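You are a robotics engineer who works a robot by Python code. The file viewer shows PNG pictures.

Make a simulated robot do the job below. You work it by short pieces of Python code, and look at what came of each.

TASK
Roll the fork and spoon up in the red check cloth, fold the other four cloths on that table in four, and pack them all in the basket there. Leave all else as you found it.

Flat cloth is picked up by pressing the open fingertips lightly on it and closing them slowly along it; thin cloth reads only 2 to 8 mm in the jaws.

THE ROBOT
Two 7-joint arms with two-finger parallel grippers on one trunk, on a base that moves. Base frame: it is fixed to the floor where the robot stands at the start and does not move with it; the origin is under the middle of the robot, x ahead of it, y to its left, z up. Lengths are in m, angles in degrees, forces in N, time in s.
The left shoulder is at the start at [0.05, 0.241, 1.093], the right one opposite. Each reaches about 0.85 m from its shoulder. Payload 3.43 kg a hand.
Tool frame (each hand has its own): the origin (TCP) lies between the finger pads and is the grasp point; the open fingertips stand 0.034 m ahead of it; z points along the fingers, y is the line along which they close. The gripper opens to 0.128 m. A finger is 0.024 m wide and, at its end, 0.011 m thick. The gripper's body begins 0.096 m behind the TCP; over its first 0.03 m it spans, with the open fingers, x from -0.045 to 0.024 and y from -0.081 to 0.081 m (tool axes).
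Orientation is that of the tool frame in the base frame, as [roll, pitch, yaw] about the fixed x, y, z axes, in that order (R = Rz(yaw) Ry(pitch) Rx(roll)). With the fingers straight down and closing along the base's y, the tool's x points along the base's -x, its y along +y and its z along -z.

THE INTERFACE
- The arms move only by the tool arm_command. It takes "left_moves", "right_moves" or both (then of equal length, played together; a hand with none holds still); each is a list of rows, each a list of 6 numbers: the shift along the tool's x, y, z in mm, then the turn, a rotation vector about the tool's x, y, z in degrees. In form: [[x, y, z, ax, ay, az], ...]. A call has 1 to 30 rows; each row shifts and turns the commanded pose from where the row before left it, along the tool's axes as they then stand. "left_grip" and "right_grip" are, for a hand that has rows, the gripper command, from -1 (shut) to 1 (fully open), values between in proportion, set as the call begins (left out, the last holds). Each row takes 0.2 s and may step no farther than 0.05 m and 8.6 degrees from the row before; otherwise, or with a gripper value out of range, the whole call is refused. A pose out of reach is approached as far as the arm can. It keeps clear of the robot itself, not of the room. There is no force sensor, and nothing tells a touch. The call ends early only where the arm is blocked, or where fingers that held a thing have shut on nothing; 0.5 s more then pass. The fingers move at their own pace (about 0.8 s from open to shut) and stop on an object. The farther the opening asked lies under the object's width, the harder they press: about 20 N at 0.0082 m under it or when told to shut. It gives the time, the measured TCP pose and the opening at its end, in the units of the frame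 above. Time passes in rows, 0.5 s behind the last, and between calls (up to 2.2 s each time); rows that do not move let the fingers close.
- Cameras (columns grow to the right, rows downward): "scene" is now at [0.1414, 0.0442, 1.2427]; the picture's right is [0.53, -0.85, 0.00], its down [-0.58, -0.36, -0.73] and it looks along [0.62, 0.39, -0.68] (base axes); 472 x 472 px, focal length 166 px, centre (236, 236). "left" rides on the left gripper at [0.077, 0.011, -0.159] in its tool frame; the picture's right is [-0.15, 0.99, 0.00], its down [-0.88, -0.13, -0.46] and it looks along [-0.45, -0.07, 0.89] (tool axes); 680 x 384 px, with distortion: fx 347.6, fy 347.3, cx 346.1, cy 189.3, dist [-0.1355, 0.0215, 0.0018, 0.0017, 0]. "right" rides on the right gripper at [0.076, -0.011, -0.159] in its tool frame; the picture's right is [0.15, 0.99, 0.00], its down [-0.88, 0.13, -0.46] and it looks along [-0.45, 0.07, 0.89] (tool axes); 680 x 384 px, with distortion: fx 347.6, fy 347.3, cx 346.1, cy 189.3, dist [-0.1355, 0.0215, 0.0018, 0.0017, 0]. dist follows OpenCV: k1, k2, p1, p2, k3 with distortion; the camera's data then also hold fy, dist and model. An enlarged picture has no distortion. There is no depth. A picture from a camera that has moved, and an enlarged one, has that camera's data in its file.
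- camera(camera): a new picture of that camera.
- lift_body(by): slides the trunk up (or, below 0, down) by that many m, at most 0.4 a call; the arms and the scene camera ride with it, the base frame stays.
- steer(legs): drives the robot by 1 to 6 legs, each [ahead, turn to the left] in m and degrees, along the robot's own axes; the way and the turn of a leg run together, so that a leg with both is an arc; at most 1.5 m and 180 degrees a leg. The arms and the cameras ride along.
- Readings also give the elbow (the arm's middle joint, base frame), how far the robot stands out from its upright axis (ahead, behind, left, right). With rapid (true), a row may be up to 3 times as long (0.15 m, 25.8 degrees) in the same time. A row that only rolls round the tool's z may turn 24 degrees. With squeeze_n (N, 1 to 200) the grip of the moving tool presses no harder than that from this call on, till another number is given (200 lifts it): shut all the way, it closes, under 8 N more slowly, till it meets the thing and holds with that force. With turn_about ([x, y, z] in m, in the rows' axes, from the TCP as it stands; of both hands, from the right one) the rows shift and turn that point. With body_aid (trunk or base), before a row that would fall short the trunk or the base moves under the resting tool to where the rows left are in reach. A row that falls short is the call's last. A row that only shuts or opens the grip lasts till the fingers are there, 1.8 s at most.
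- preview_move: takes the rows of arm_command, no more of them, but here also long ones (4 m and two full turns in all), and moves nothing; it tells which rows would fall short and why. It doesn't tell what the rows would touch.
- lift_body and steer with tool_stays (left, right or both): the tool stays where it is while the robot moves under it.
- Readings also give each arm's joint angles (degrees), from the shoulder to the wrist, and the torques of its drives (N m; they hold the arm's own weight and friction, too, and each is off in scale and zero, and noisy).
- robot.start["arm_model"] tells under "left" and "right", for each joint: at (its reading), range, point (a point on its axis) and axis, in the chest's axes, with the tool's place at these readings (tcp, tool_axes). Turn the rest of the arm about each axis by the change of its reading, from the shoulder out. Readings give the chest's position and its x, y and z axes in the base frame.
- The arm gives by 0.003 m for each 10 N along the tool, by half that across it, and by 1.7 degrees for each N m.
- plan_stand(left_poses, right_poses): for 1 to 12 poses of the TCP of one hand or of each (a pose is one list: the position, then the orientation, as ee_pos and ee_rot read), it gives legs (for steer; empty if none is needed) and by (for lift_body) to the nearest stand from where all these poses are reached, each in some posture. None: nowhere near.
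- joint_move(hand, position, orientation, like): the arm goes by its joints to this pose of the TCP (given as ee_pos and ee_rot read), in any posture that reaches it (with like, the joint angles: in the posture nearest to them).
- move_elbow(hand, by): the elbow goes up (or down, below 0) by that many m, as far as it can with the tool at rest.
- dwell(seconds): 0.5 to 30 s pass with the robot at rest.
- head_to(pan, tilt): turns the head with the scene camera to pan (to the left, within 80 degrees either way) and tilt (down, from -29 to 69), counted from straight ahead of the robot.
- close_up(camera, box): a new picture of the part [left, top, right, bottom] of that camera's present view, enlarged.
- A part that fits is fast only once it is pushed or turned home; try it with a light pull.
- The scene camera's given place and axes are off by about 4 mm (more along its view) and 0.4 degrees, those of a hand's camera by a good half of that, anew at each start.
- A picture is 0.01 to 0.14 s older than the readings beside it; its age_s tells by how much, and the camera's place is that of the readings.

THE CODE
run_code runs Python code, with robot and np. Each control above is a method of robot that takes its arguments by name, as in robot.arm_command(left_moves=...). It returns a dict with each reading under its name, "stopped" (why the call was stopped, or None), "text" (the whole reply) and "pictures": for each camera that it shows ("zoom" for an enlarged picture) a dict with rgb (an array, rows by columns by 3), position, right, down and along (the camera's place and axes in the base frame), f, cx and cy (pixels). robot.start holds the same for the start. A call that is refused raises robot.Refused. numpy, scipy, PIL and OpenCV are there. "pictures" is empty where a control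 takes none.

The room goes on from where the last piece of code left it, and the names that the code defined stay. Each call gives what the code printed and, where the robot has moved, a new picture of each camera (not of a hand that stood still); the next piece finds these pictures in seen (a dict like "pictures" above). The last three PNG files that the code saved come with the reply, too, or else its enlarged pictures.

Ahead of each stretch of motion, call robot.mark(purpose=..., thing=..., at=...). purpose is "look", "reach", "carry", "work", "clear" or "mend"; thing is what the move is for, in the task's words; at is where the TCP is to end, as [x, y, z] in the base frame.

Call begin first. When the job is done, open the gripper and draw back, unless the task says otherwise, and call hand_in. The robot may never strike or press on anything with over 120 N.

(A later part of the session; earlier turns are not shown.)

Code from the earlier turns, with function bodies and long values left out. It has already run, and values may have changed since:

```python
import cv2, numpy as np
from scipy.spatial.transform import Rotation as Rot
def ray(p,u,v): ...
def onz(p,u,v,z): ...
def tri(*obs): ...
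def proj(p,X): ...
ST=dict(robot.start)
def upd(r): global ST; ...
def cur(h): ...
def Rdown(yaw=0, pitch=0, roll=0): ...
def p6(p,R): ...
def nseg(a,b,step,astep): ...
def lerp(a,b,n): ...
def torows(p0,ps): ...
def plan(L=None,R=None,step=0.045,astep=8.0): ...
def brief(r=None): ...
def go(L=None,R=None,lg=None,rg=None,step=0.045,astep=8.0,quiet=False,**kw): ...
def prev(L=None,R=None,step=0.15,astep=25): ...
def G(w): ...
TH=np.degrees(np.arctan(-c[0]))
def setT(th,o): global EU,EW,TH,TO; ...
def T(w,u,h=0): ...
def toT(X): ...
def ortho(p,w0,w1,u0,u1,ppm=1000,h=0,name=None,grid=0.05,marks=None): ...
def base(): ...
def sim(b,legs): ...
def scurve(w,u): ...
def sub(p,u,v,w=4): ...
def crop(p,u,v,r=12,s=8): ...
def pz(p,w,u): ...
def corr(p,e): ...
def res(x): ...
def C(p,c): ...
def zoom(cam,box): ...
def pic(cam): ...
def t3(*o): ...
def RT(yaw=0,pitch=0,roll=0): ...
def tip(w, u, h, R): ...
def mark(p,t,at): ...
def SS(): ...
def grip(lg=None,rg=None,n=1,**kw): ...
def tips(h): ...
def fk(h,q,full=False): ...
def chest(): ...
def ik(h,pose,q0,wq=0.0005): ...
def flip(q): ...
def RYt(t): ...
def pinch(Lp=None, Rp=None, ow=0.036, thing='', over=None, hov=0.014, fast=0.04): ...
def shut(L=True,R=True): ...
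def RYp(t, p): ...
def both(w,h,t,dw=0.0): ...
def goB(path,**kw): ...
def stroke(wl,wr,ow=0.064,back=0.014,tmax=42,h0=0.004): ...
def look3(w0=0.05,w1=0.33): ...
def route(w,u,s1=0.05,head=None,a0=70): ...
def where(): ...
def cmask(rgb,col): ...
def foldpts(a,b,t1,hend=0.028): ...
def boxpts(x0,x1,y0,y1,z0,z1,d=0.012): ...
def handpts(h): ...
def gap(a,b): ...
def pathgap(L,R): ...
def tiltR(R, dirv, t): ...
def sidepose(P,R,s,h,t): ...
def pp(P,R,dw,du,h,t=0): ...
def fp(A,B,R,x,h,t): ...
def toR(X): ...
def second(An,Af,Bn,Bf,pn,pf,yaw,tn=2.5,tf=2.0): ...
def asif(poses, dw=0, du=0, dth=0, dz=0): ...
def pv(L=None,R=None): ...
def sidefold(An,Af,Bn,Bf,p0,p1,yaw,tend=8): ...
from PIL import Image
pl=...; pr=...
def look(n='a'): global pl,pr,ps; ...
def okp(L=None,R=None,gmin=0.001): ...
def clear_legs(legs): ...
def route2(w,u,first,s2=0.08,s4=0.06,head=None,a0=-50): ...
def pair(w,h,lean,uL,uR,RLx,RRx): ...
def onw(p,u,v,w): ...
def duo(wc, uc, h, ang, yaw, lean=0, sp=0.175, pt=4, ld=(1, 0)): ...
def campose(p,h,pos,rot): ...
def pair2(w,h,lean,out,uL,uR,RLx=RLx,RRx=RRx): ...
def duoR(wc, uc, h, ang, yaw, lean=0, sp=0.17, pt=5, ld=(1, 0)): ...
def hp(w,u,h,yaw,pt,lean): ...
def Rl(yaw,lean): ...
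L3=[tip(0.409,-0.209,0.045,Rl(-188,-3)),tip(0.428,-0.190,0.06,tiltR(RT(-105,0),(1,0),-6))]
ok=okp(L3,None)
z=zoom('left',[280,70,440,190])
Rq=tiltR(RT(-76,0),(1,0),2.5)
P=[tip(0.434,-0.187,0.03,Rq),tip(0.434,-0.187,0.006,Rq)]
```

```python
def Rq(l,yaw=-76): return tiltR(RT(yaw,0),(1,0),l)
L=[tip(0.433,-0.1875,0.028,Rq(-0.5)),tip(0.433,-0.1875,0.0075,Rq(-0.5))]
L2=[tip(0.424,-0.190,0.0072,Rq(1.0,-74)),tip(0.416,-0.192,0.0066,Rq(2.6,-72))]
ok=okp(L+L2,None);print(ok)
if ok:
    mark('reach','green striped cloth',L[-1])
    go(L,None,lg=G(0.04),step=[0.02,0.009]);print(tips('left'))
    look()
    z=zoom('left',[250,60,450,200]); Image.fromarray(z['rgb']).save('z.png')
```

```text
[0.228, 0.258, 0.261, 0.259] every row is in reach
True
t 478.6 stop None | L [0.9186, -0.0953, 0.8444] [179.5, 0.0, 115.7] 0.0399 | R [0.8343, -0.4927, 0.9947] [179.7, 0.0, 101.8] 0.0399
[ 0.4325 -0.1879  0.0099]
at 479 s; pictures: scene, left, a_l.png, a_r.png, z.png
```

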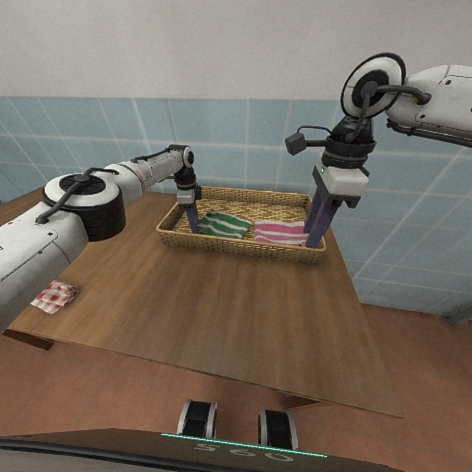

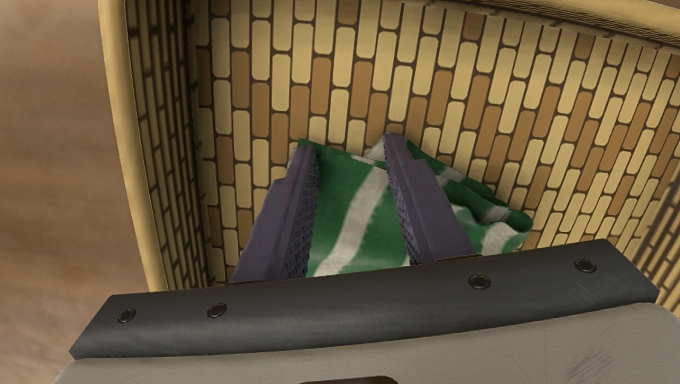

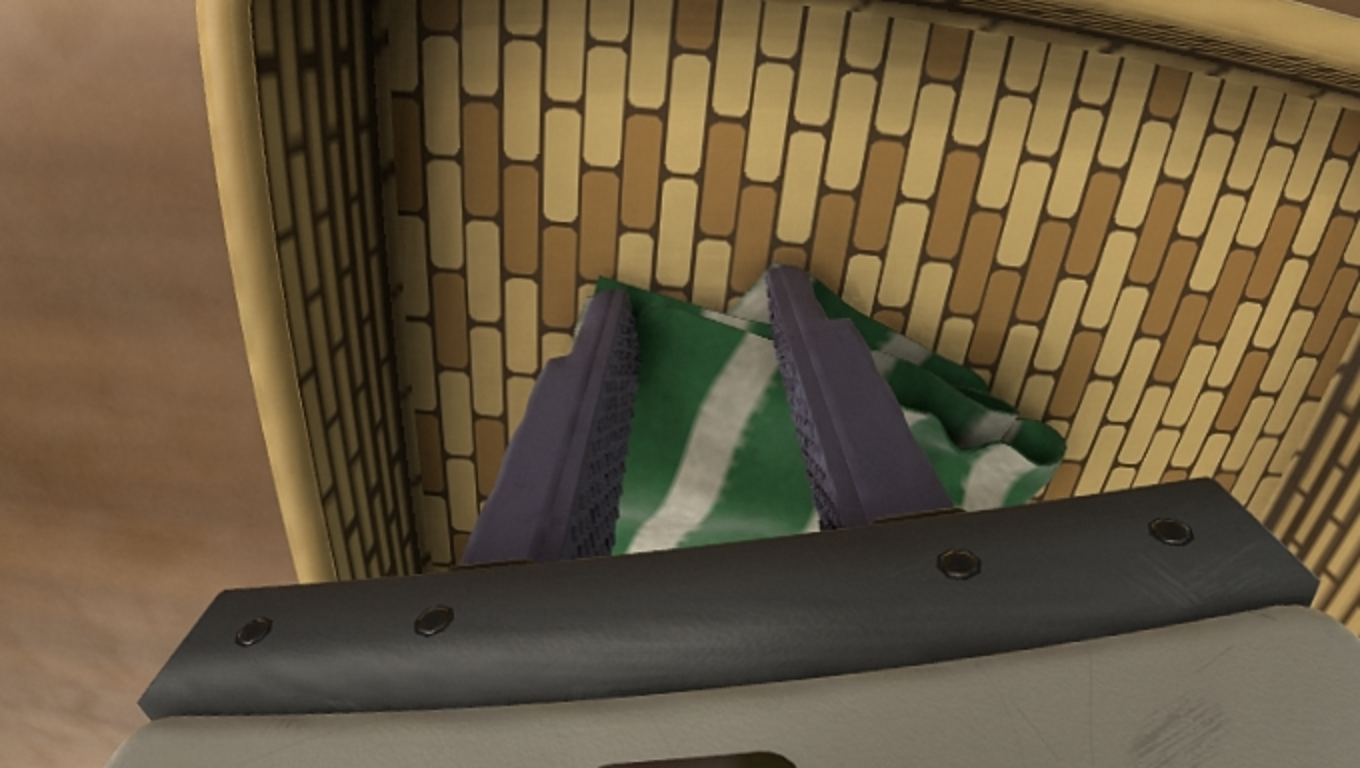

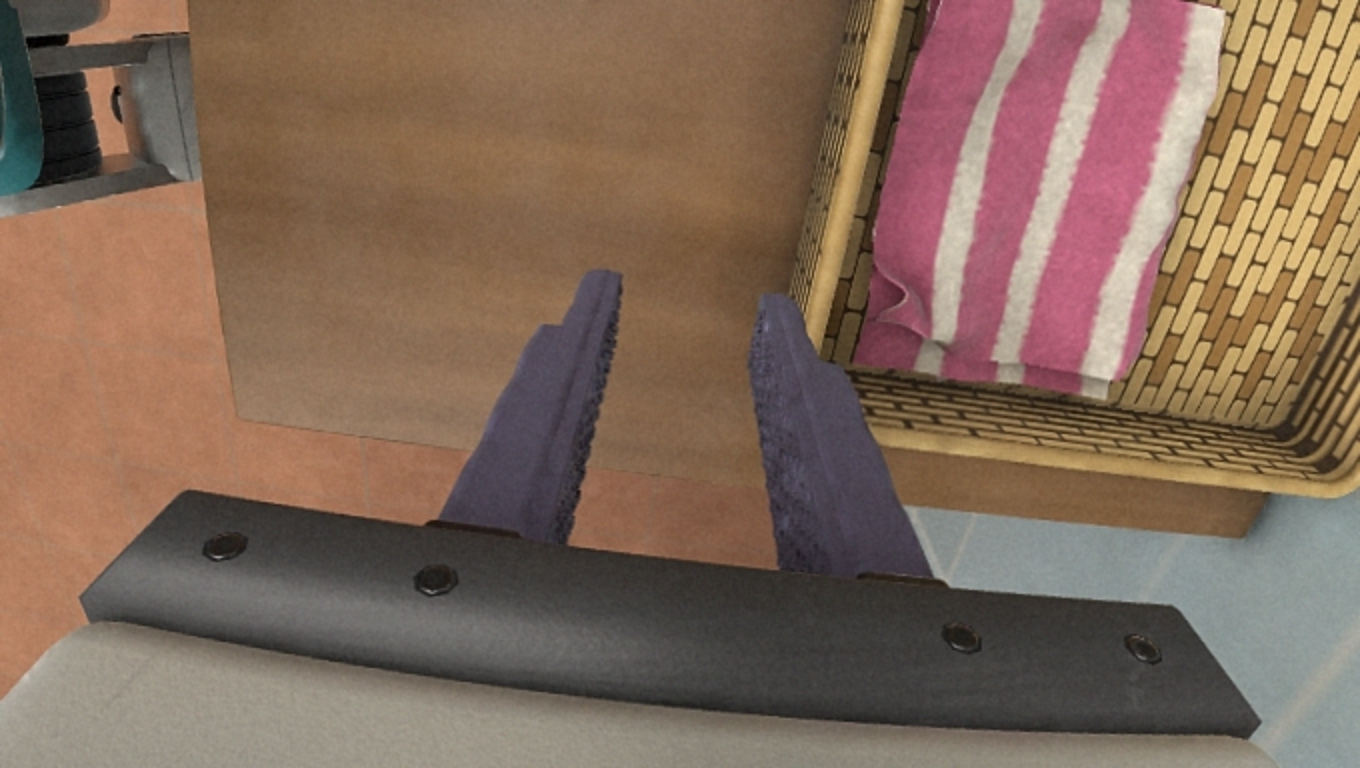

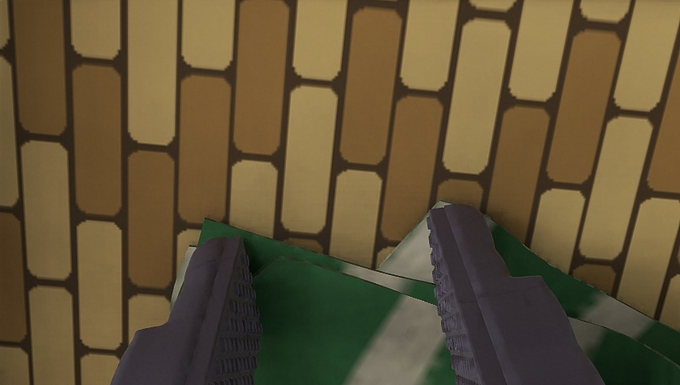

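```python
def foot(p,img,pose,wd,col=(255,0,255)):
    P,Rr=pose
    for s in (1,-1):
        pts=np.array([[x,s*(wd/2+y),0.034] for x,y in [(-.012,0),(.012,0),(.012,.011),(-.012,.011)]])
        uv,_=proj(p,P+Rr.apply(pts)); cv2.polylines(img,[uv.round().astype(np.int32)],True,col,1)
im=np.ascontiguousarray(z['rgb']).copy()
mp=(np.array(ST['left_ee_pos']),Rot.from_euler('xyz',ST['left_ee_rot'],degrees=True))
foot(z,im,mp,0.04)
foot(z,im,tip(0.434,-0.176,0.009,Rq(0,-74)),0.04,(0,255,255))
Image.fromarray(im).resize((1360,768),Image.BICUBIC).save('z.png')
```

```text
at 479 s; pictures: z.png
```

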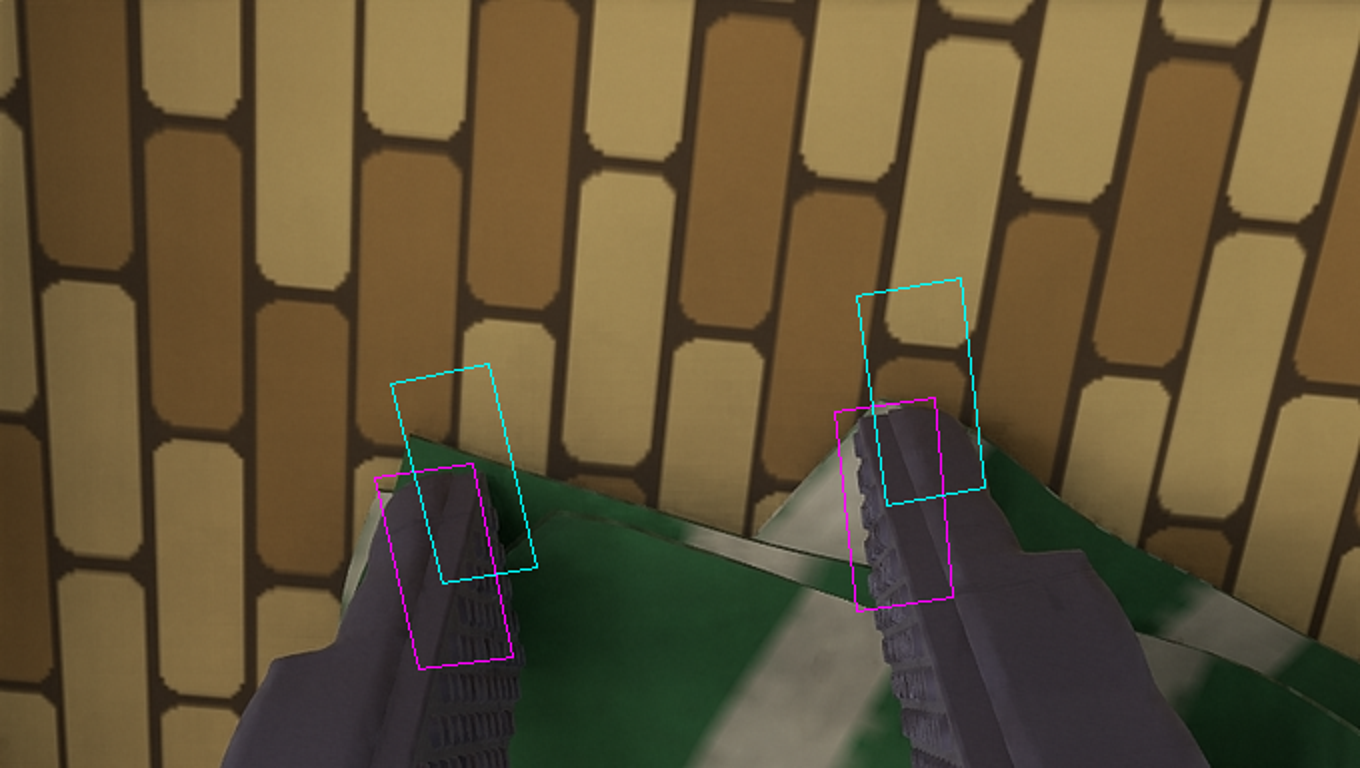

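```python
La=[tip(0.433,-0.1875,0.026,Rq(-1))]
Lb=[tip(0.456,-0.175,0.028,Rq(-6,-98))]
ok=okp(La+Lb+[tip(0.457,-0.177,0.007,Rq(-6,-98)),tip(0.375,-0.17,0.007,Rq(3,-88))],None);print(ok)
if ok:
    mark('mend','green striped cloth',Lb[-1])
    go(La,None,step=0.012,quiet=True)
    go(Lb,None,lg=-1,step=0.008)
    look()
    z=zoom('left',[250,50,450,190]);im=np.ascontiguousarray(z['rgb']).copy()
    foot(z,im,tip(0.457,-0.177,0.007,Rq(-6,-98)),0.0,(0,255,255))
    Image.fromarray(im).resize((1360,768),Image.BICUBIC).save('z.png')
    ortho([pl],0.34,0.58,-0.30,-0.10,ppm=3800,h=0.008,name='o.png',grid=0.02)
```

```text
[0.258, 0.257, 0.261, 0.253] every row is in reach
True
t 480.7 stop None | L [0.9362, -0.0783, 0.8622] [174.3, -0.6, 93.9] 0.0 | R [0.8349, -0.4925, 0.9942] [179.8, 0.0, 101.7] 0.0399
at 481 s; pictures: scene, left, a_r.png, z.png, o.png
```

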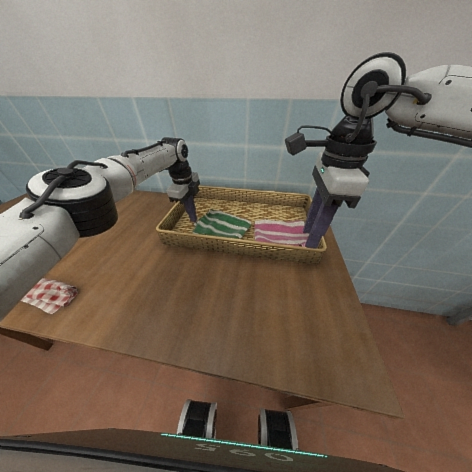

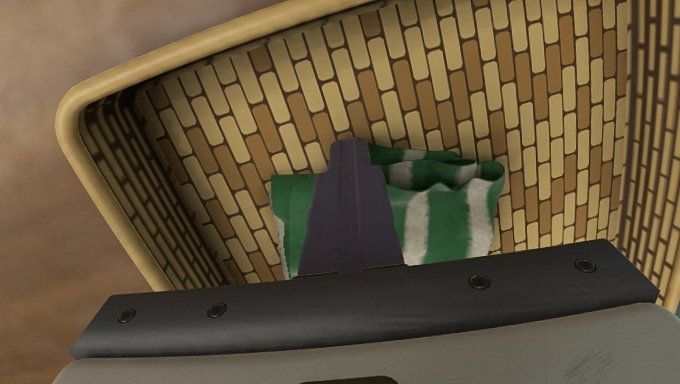

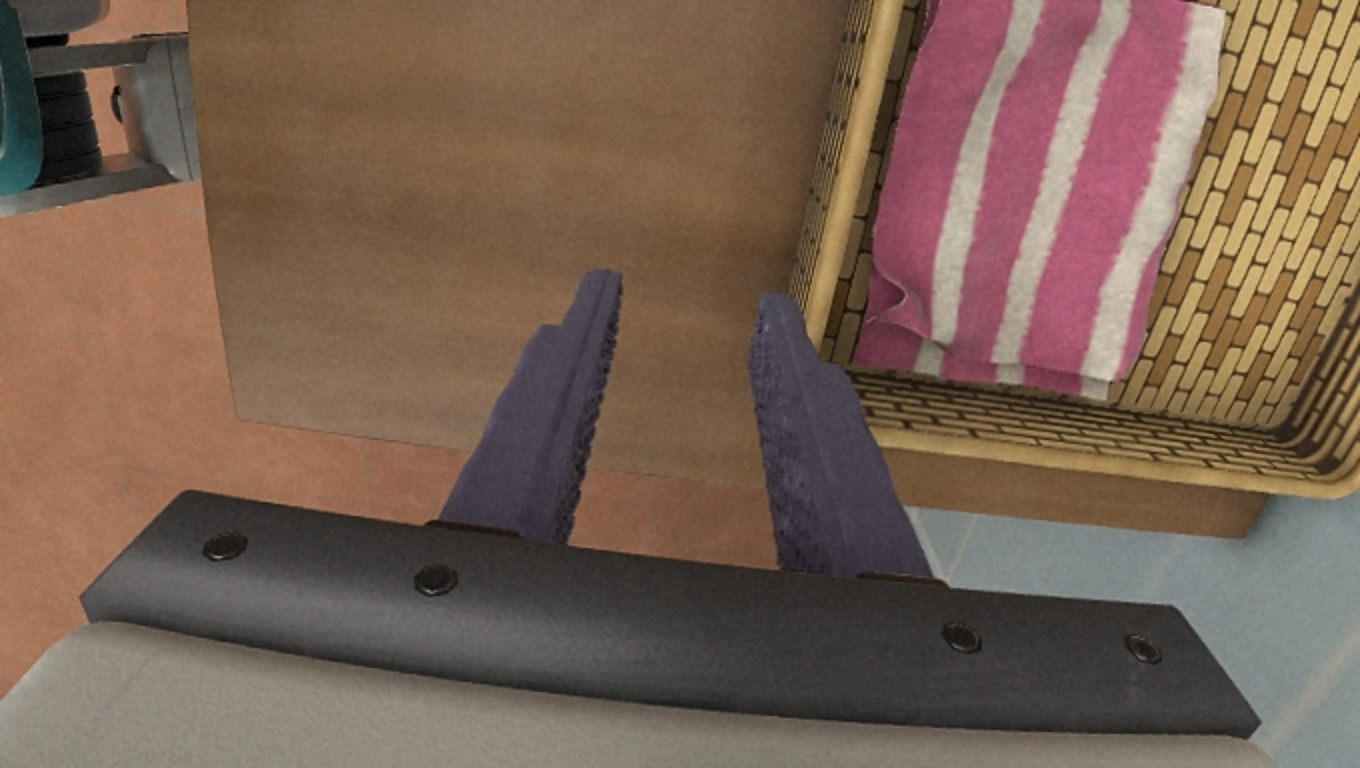

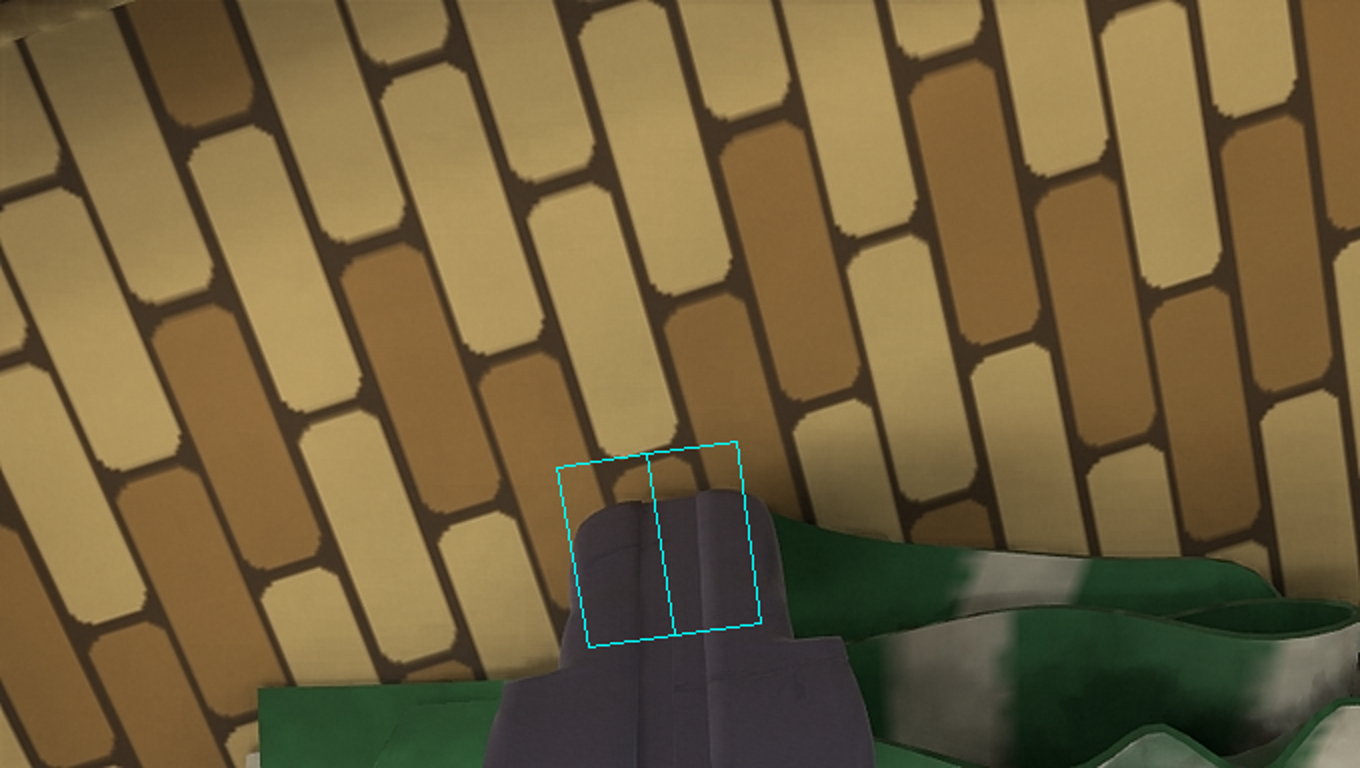

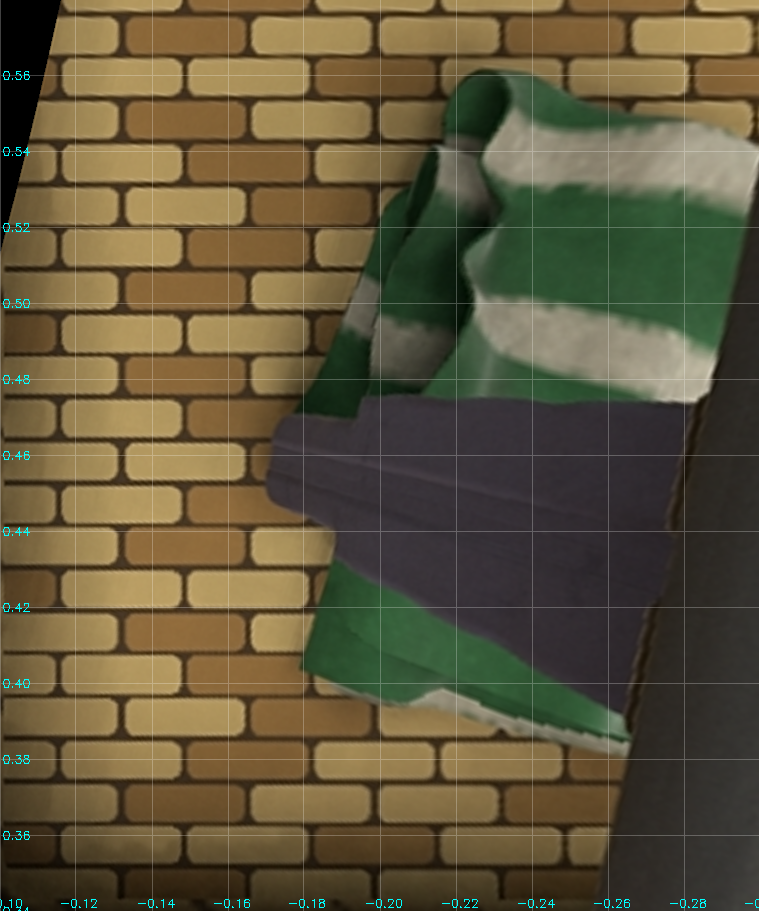

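```python
La=[tip(0.461,-0.177,0.0068,Rq(-6,-98))]
Lb=[tip(0.44,-0.174,0.0064,Rq(-2,-93)),tip(0.41,-0.172,0.0062,Rq(0,-86))]
ok=okp(La+Lb,None);print(ok)
if ok:
    mark('work','green striped cloth',Lb[-1])
    go(La,None,step=0.008,quiet=True);print(tips('left'))
    go(Lb,None,step=0.008);print(tips('left'))
    look()
    z2=zoom('scene',[175,190,265,255]); Image.fromarray(z2['rgb']).save('z2.png')
    ortho([pl],0.32,0.58,-0.30,-0.10,ppm=3400,h=0.008,name='o.png',grid=0.02)
```

```text
[0.262, 0.265, 0.262] every row is in reach
True
[ 0.4606 -0.1769  0.0086]
t 483.3 stop None | L [0.895, -0.0845, 0.8419] [179.7, -0.1, 105.8] 0.0 | R [0.8345, -0.4928, 0.9944] [179.8, 0.0, 101.7] 0.0399
[ 0.4115 -0.1725  0.0074]
at 483 s; pictures: scene, left, a_r.png, z2.png, o.png
```

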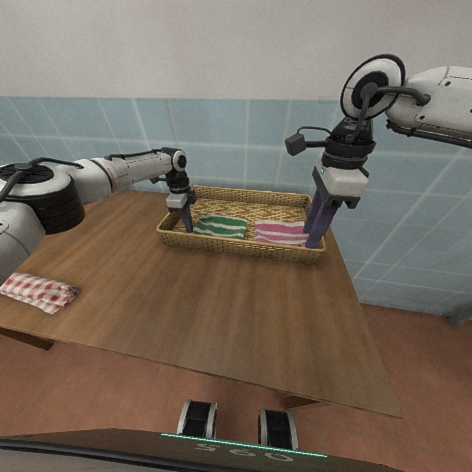

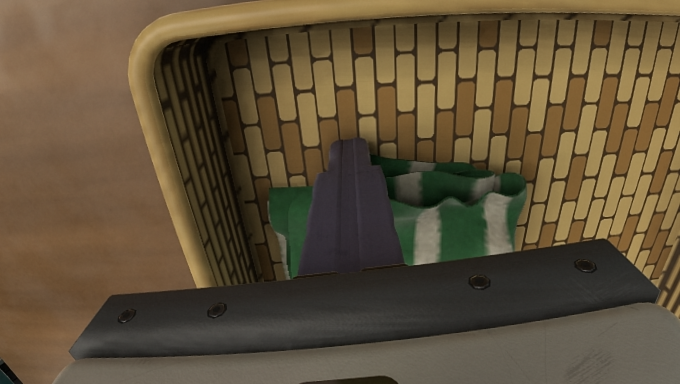

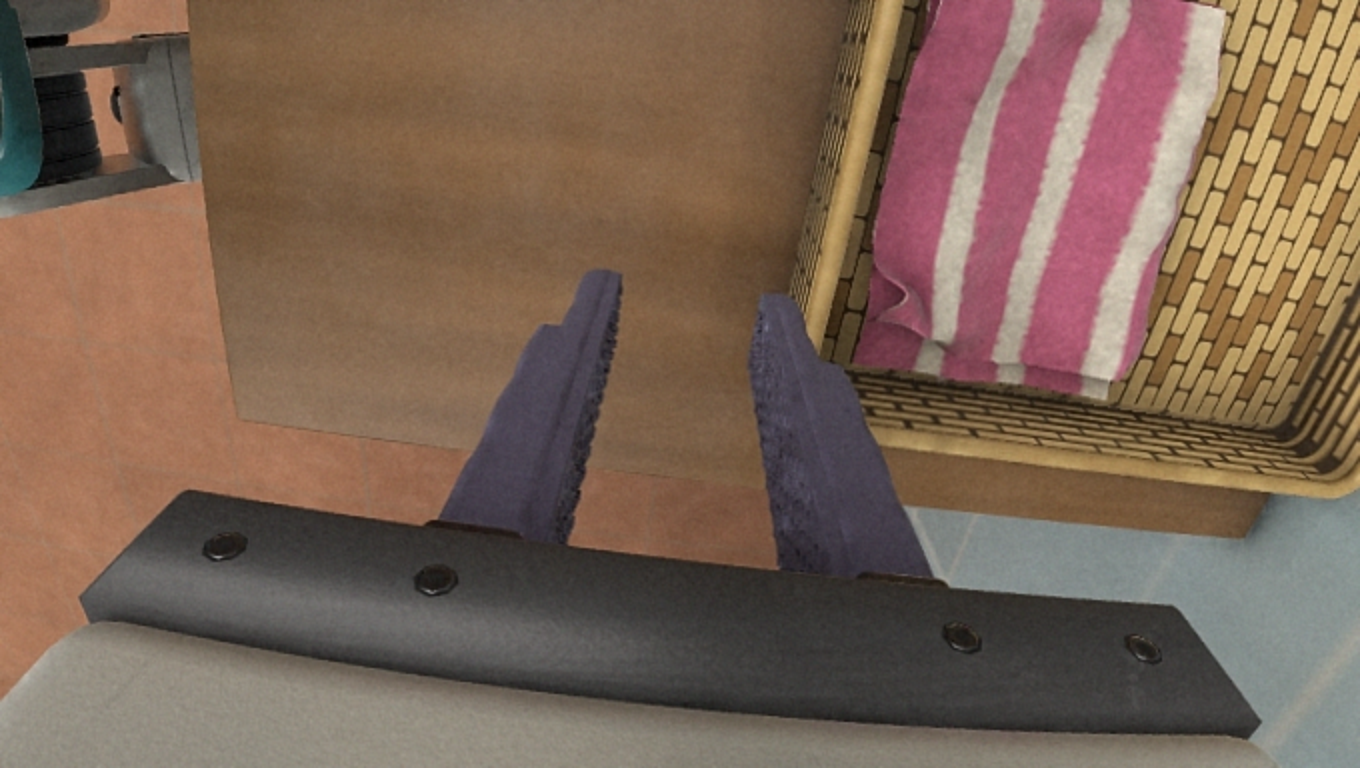

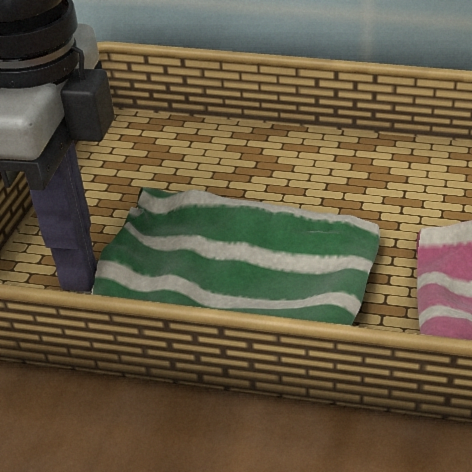

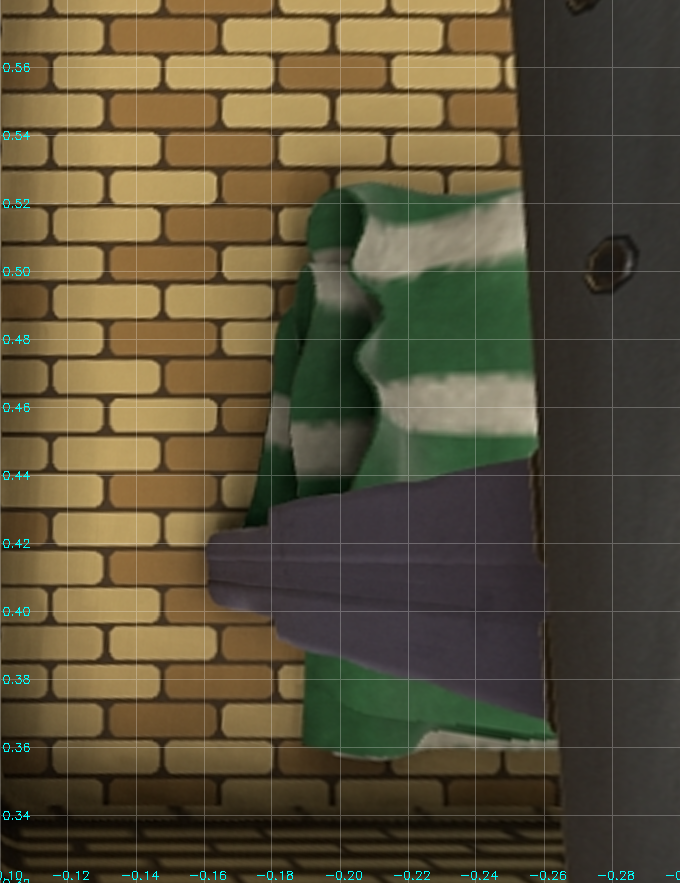

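```python
Lb=[tip(0.39,-0.172,0.0062,Rq(1,-86)),tip(0.372,-0.172,0.0063,Rq(2,-86))]
ok=okp(Lb,None);print(ok)
if ok:
    mark('work','green striped cloth',Lb[-1])
    go(Lb,None,step=0.006);print(tips('left'))
    look()
    z2=zoom('scene',[175,190,265,255]); Image.fromarray(z2['rgb']).save('z2.png')
    ortho([pl],0.32,0.58,-0.30,-0.10,ppm=3400,h=0.008,name='o.png',grid=0.02)
    Image.open('a_l.png').save('a_l2.png')
```

```text
[0.255, 0.25] every row is in reach
True
t 485.1 stop None | L [0.8576, -0.0916, 0.842] [-178.1, 0.2, 106.0] 0.0 | R [0.8345, -0.4927, 0.9944] [179.8, 0.0, 101.8] 0.0399
[ 0.3722 -0.172   0.0075]
at 485 s; pictures: scene, left, z2.png, o.png, a_l2.png
```

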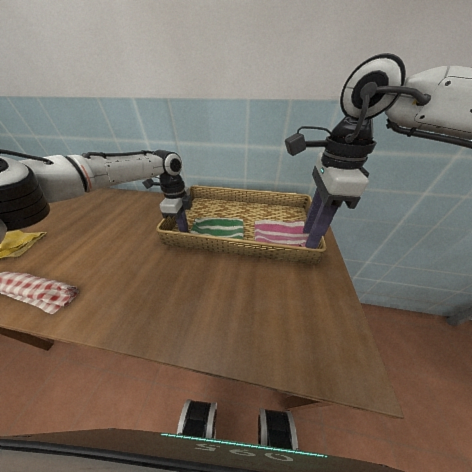

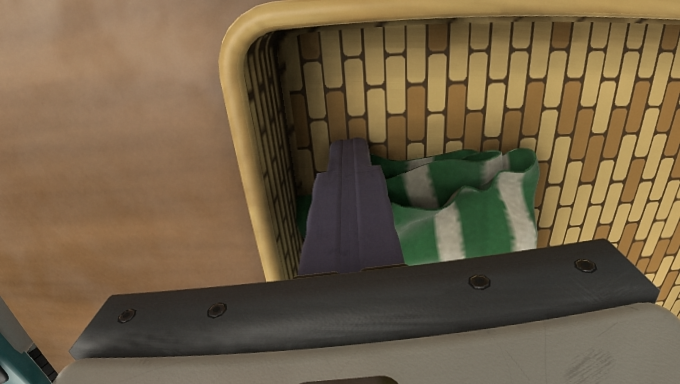

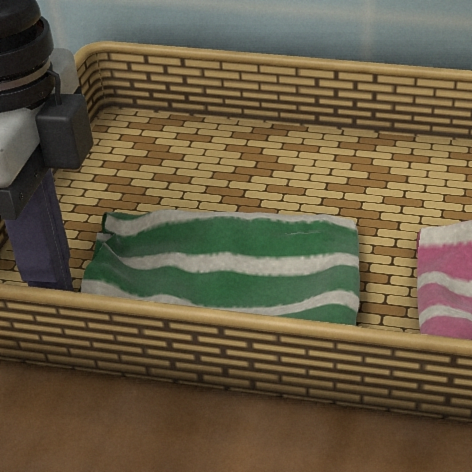

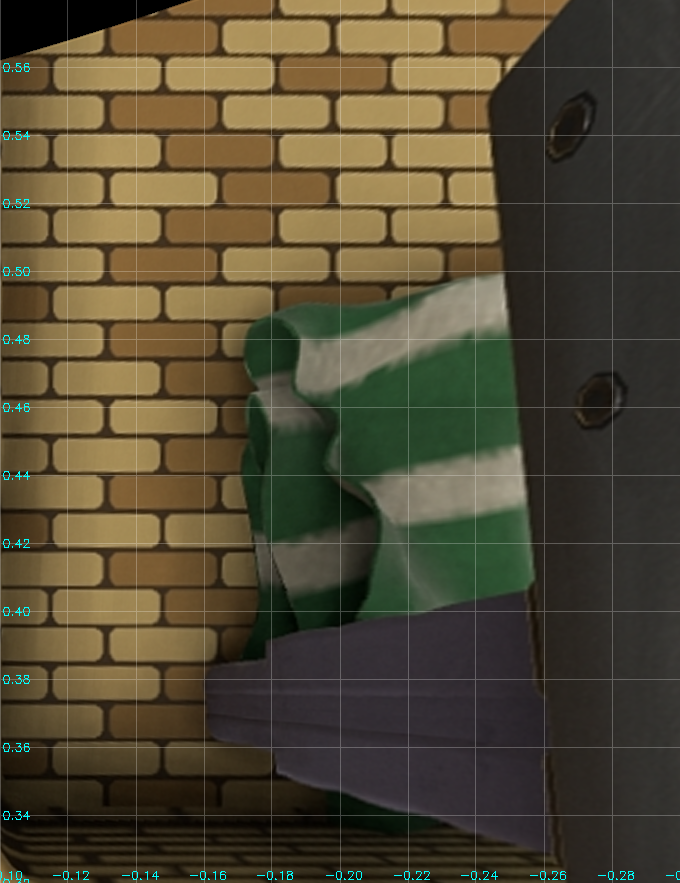

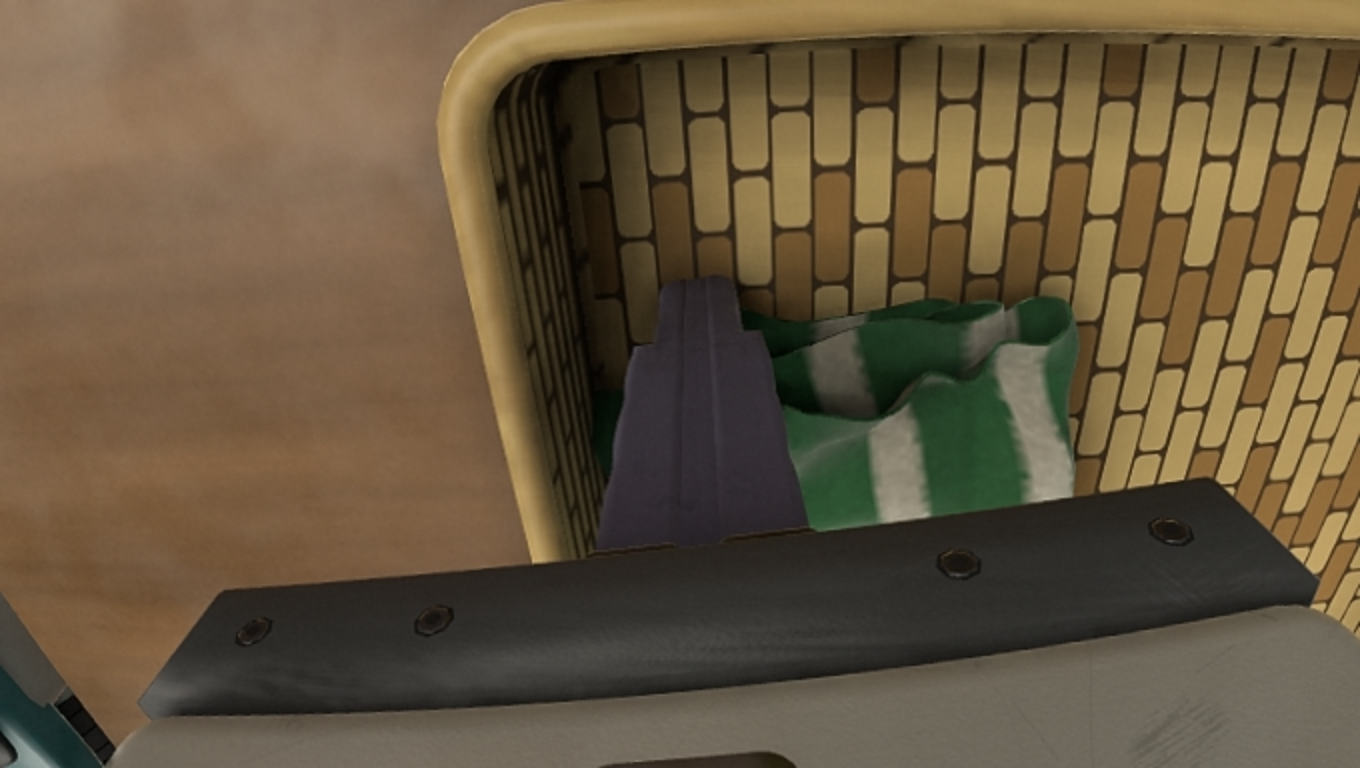

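```python
Lb=[tip(0.375,-0.170,0.03,Rq(1,-86)),tip(0.375,-0.165,0.11,Rq(0,-88))]
ok=okp(Lb,None);print(ok)
if ok:
    mark('clear','green striped cloth',Lb[-1])
    go(Lb[:1],None,step=0.012,quiet=True)
    go(Lb[1:],None,lg=G(0.06),step=0.03)
    look()
    z=zoom('left',[250,120,500,290]); Image.fromarray(z['rgb']).resize((1360,768),Image.BICUBIC).save('z.png')
    z2=zoom('scene',[175,190,265,255]); Image.fromarray(z2['rgb']).save('z2.png')
    ortho([pl],0.32,0.58,-0.30,-0.10,ppm=3400,h=0.008,name='o.png',grid=0.02)
```

```text
[0.242, 0.227] every row is in reach
True
t 487.0 stop None | L [0.8576, -0.0847, 0.9446] [179.9, -0.2, 103.8] 0.06 | R [0.8351, -0.4921, 0.9941] [179.8, 0.0, 101.8] 0.0399
at 487 s; pictures: scene, left, z.png, z2.png, o.png
```

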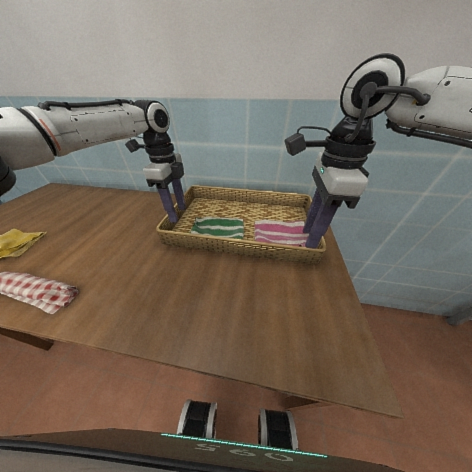

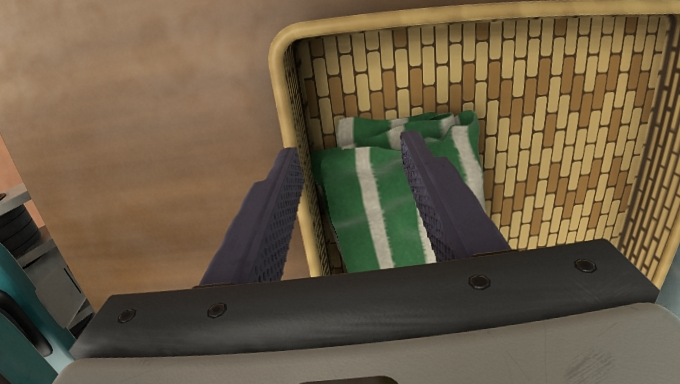

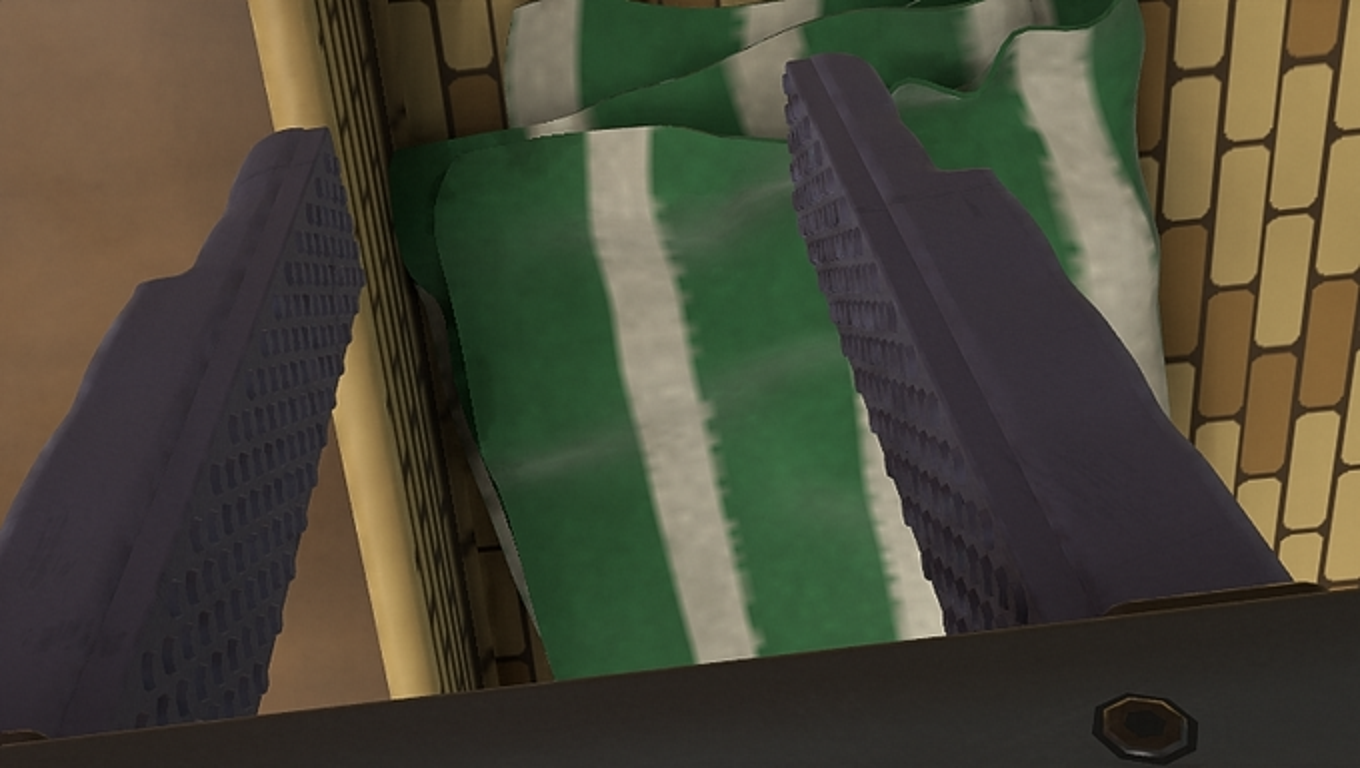

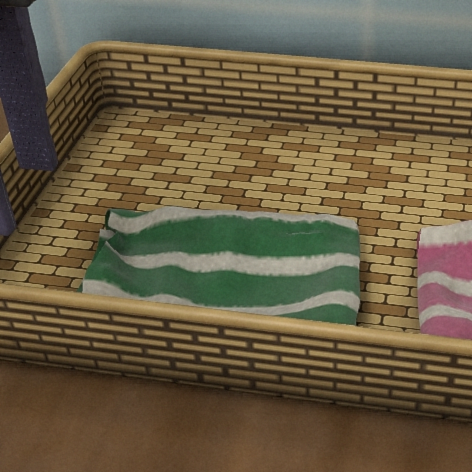

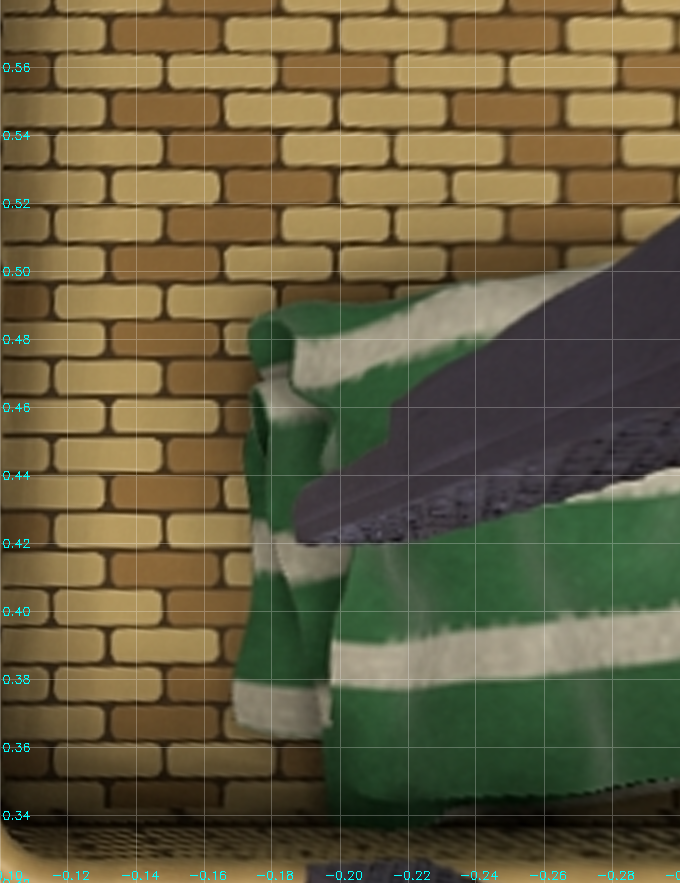

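```python
def RP(head,pitch,roll=0):
    # fingers point forward-down along heading (deg from +w toward +u), camera on top, closing sideways
    R0=RT(-180+head,-pitch)
    d=(-np.sin(np.radians(head)),np.cos(np.radians(head)))
    return tiltR(R0,d,roll) if roll else R0
print(np.round(RP(0,45).apply([0,0,1]),2),np.round(RP(0,45).apply([1,0,0]),2))
b=base();bt=toT([b[0],b[1],0]);print(bt,b[2]-TH)
def at(poses,w,u,hd=0):
    b=base();bt=toT([b[0],b[1],0]);return asif(poses,w-bt[0],u-bt[1],hd-(b[2]-TH))
PT=43
# pick poses
Lp=[tip(0.075,0.62,0.15,RP(-20,PT)),tip(0.085,0.59,0.008,RP(-21,PT))]
Rp=[tip(0.22,0.38,0.15,RP(10,PT)),tip(0.23,0.492,0.008,RP(11,PT))]
print('pick',okp(at(Lp[:1],-0.38,0.45),at(Rp[:1],-0.38,0.45)))
print(pv(at(Lp,-0.38,0.45),None)); print(pv(None,at(Rp,-0.38,0.45)))
Lq=[tip(0.3,-0.05,0.22,RP(0,PT))]+[tip(w,u,h,RP(0,PT)) for w,u,h in [(0.585,-0.036,0.138),(0.585,-0.128,0.108),(0.59,-0.243,0.03),(0.595,-0.345,0.028)]]
Rq_=[tip(0.3,-0.65,0.22,RP(0,PT))]+[tip(w,u,h,RP(0,PT)) for w,u,h in [(0.585,-0.709,0.138),(0.59,-0.617,0.108),(0.595,-0.527,0.04),(0.6,-0.49,0.028)]]
for us in (-0.32,-0.36,-0.40):
    print(us,pv(at(Lq,-0.21,us),None),'|||',pv(None,at(Rq_,-0.21,us)))
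```

```text
[ 0.69  0.15 -0.71] [0.69 0.15 0.71]
[-0.2081 -0.4571 -0.8005] 5.165732993652462
[0.153] every row is in reach
pick True
every row is in reach
every row is in reach
-0.32 left hand would fall short: row 13 (row 13: the arm is stretched; short by 0.047 m and 0.0 degrees; no clear posture reaches  ||| every row is in reach
-0.36 left hand would fall short: row 13 (row 13: the arm would meet the robot's body; short by 0.01 m and 0.0 degrees; no clear po ||| every row is in reach
-0.4 every row is in reach ||| every row is in reach
at 487 s; pictures: scene
```

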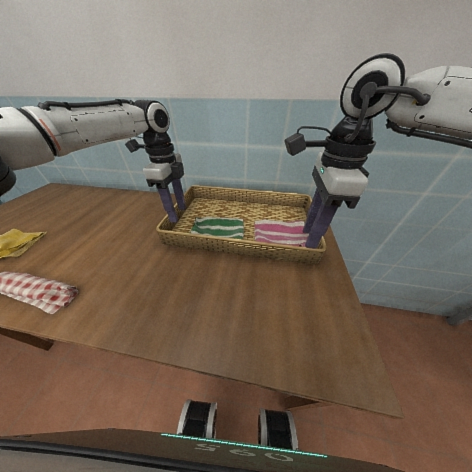

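```python
PT=50
Lp=[tip(0.075,0.62,0.15,RP(-20,PT)),tip(0.085,0.59,0.008,RP(-21,PT))]
Rp=[tip(0.22,0.38,0.15,RP(10,PT)),tip(0.23,0.492,0.008,RP(11,PT))]
SW,SU=-0.42,0.45
print('pick',okp(at(Lp[:1],SW,SU),at(Rp[:1],SW,SU)))
print(pv(at(Lp,SW,SU),None)); print(pv(None,at(Rp,SW,SU)))
Lq=[tip(0.3,-0.05,0.22,RP(0,PT))]+[tip(w,u,h,RP(0,PT)) for w,u,h in [(0.585,-0.036,0.138),(0.585,-0.128,0.108),(0.59,-0.243,0.03),(0.595,-0.345,0.028)]]
Rq_=[tip(0.3,-0.65,0.22,RP(0,PT))]+[tip(w,u,h,RP(0,PT)) for w,u,h in [(0.585,-0.709,0.138),(0.59,-0.617,0.108),(0.595,-0.527,0.04),(0.6,-0.49,0.028)]]
for ws,us in ((-0.21,-0.32),(-0.21,-0.36),(-0.225,-0.38)):
    print(ws,us,pv(at(Lq,ws,us),None),'|||',pv(None,at(Rq_,ws,us)))
legs=route(SW,SU,s1=-0.04,a0=100);print(legs)
for e in sim(base(),legs)[::max(1,len(sim(base(),legs))//12)]: print(np.round(toT([e[0],e[1],0])[:2],3),round(e[2]-TH,1))
print(ST['stands out'])
print([np.round(toT(p[0]),3) for p in at(Lp[:1]+Rp[:1],SW,SU)])
```

```text
[0.153] every row is in reach
pick True
every row is in reach
every row is in reach
-0.21 -0.32 left hand would fall short: row 13 (row 13: the arm would meet the robot's body; short by 0.011 m and 0.0 degrees; the last p ||| every row is in reach
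-0.21 -0.36 every row is in reach ||| every row is in reach
-0.225 -0.38 every row is in reach ||| every row is in reach
[[-0.04, 94.71644615218712], [0.9767710201412539, 0.0], [-0.04, -99.88217914583959]]
[-0.209 -0.457] 7.5
[-0.218 -0.461] 31.2
[-0.226 -0.467] 54.9
[-0.23  -0.476] 78.6
[-0.234 -0.461] 99.9
[-0.276 -0.221] 99.9
[-0.318  0.02 ] 99.9
[-0.36  0.26] 99.9
[-0.397  0.476] 97.4
[-0.398  0.466] 72.4
[-0.403  0.457] 47.4
[-0.411  0.452] 22.5
[0.67, 0.28, 0.42, 0.46]
[array([ 0.245, -0.237,  0.172]), array([ 0.411, -0.476,  0.172])]
at 487 s; pictures: scene
```

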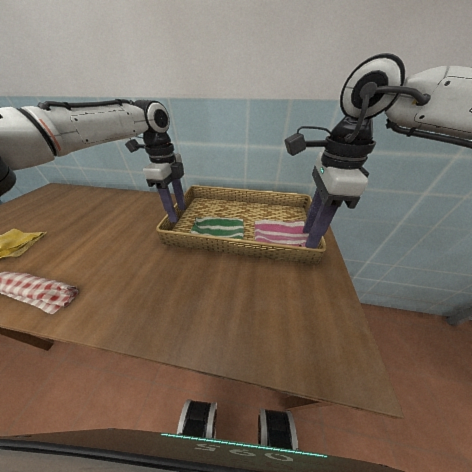

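```python
print(toT([0,0,0]))
legs=route2(SW,SU,[-0.13,0],s2=-0.10,s4=0.0,a0=85);print(legs)
tr=sim(base(),legs)
print([ (np.round(toT([e[0],e[1],0])[:2],2).tolist(),round(e[2]-TH)) for e in tr[9::10]])
Lt=at(Lp[:1],SW,SU);Rt=at(Rp[:1],SW,SU)
ok=okp(Lt,Rt)
if ok:
    mark('reach','blue and yellow cloths',Lp[0])
    go(Lt,Rt,lg=G(0.04),rg=G(0.04))
    print(tips('left'),tips('right'),ST['left_elbow'],ST['right_elbow'],ST['stands out'])
```

```text
[-0.4473  0.0937 -0.8005]
[[-0.13, 0.0], [-0.1, 86.10554154507015], [0.9868388648636298, 0.0], [0.0, -91.27127453872262]]
[([-0.24, -0.46], 5), ([-0.27, -0.46], 5), ([-0.31, -0.47], 5), ([-0.34, -0.47], 5), ([-0.36, -0.48], 27), ([-0.38, -0.49], 48), ([-0.39, -0.51], 70), ([-0.4, -0.54], 91), ([-0.4, -0.29], 91), ([-0.41, -0.04], 91), ([-0.41, 0.2], 91), ([-0.42, 0.45], 91), ([-0.42, 0.45], 68), ([-0.42, 0.45], 46), ([-0.42, 0.45], 23), ([-0.42, 0.45], 0)]
[0.153] every row is in reach
t 490.6 stop None | L [0.7449, -0.1817, 0.9725] [-179.7, -49.9, -3.5] 0.0401 | R [0.9568, -0.3819, 0.9726] [-179.8, -50.0, 26.8] 0.0399
[ 0.2696 -0.2436  0.1501] [ 0.436  -0.4694  0.1502] [0.372, 0.055, 1.17] [0.766, -0.762, 1.147] [0.65, 0.28, 0.58, 0.45]
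at 491 s; pictures: scene, right, left
```

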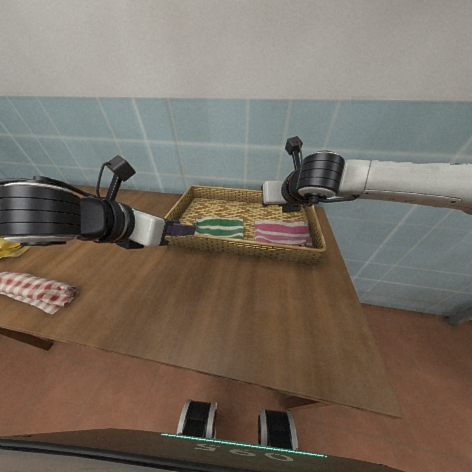

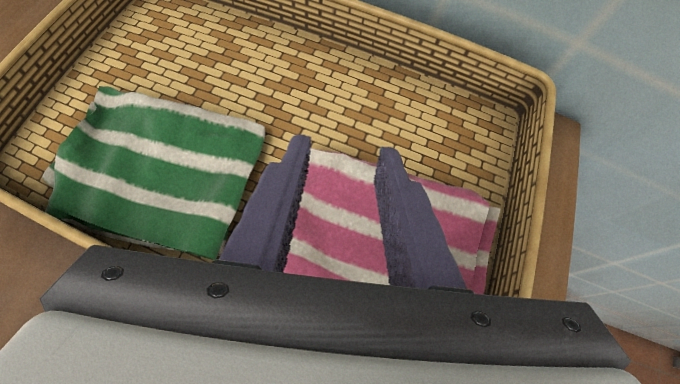

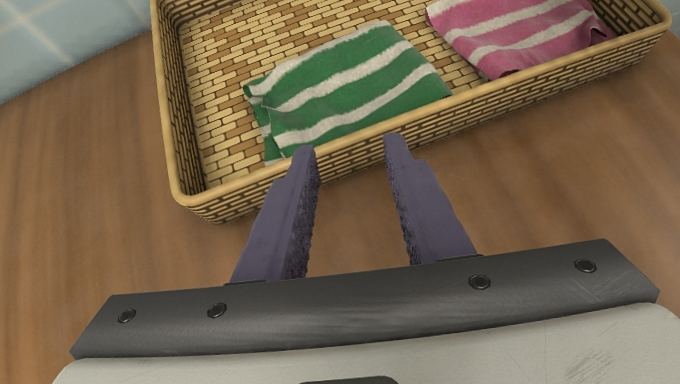

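```python
legs=route2(SW,SU,[-0.13,0],s2=-0.10,s4=0.0,a0=85)
r=upd(robot.steer(legs=legs));brief();b=base();print(toT([b[0],b[1],0]),b[2]-TH)
look()
print(tips('left'),tips('right'))
ortho([pr],-0.06,0.42,0.25,0.72,ppm=1900,h=0.006,name='o.png')
ortho([pl],-0.06,0.42,0.25,0.72,ppm=1900,h=0.006,name='o2.png')
```

```text
t 504.3 stop None | L [0.3603, 0.6298, 0.9726] [-179.8, -49.8, -8.3] 0.0401 | R [0.5541, 0.4112, 0.9722] [-179.8, -50.0, 21.8] 0.0399
[-0.4358  0.4608 -0.8005] 0.16573299365246186
[0.0589 0.6274 0.1502] [0.205  0.3872 0.1498]
at 504 s; pictures: scene, right, left, a_r.png, o.png, o2.png
```

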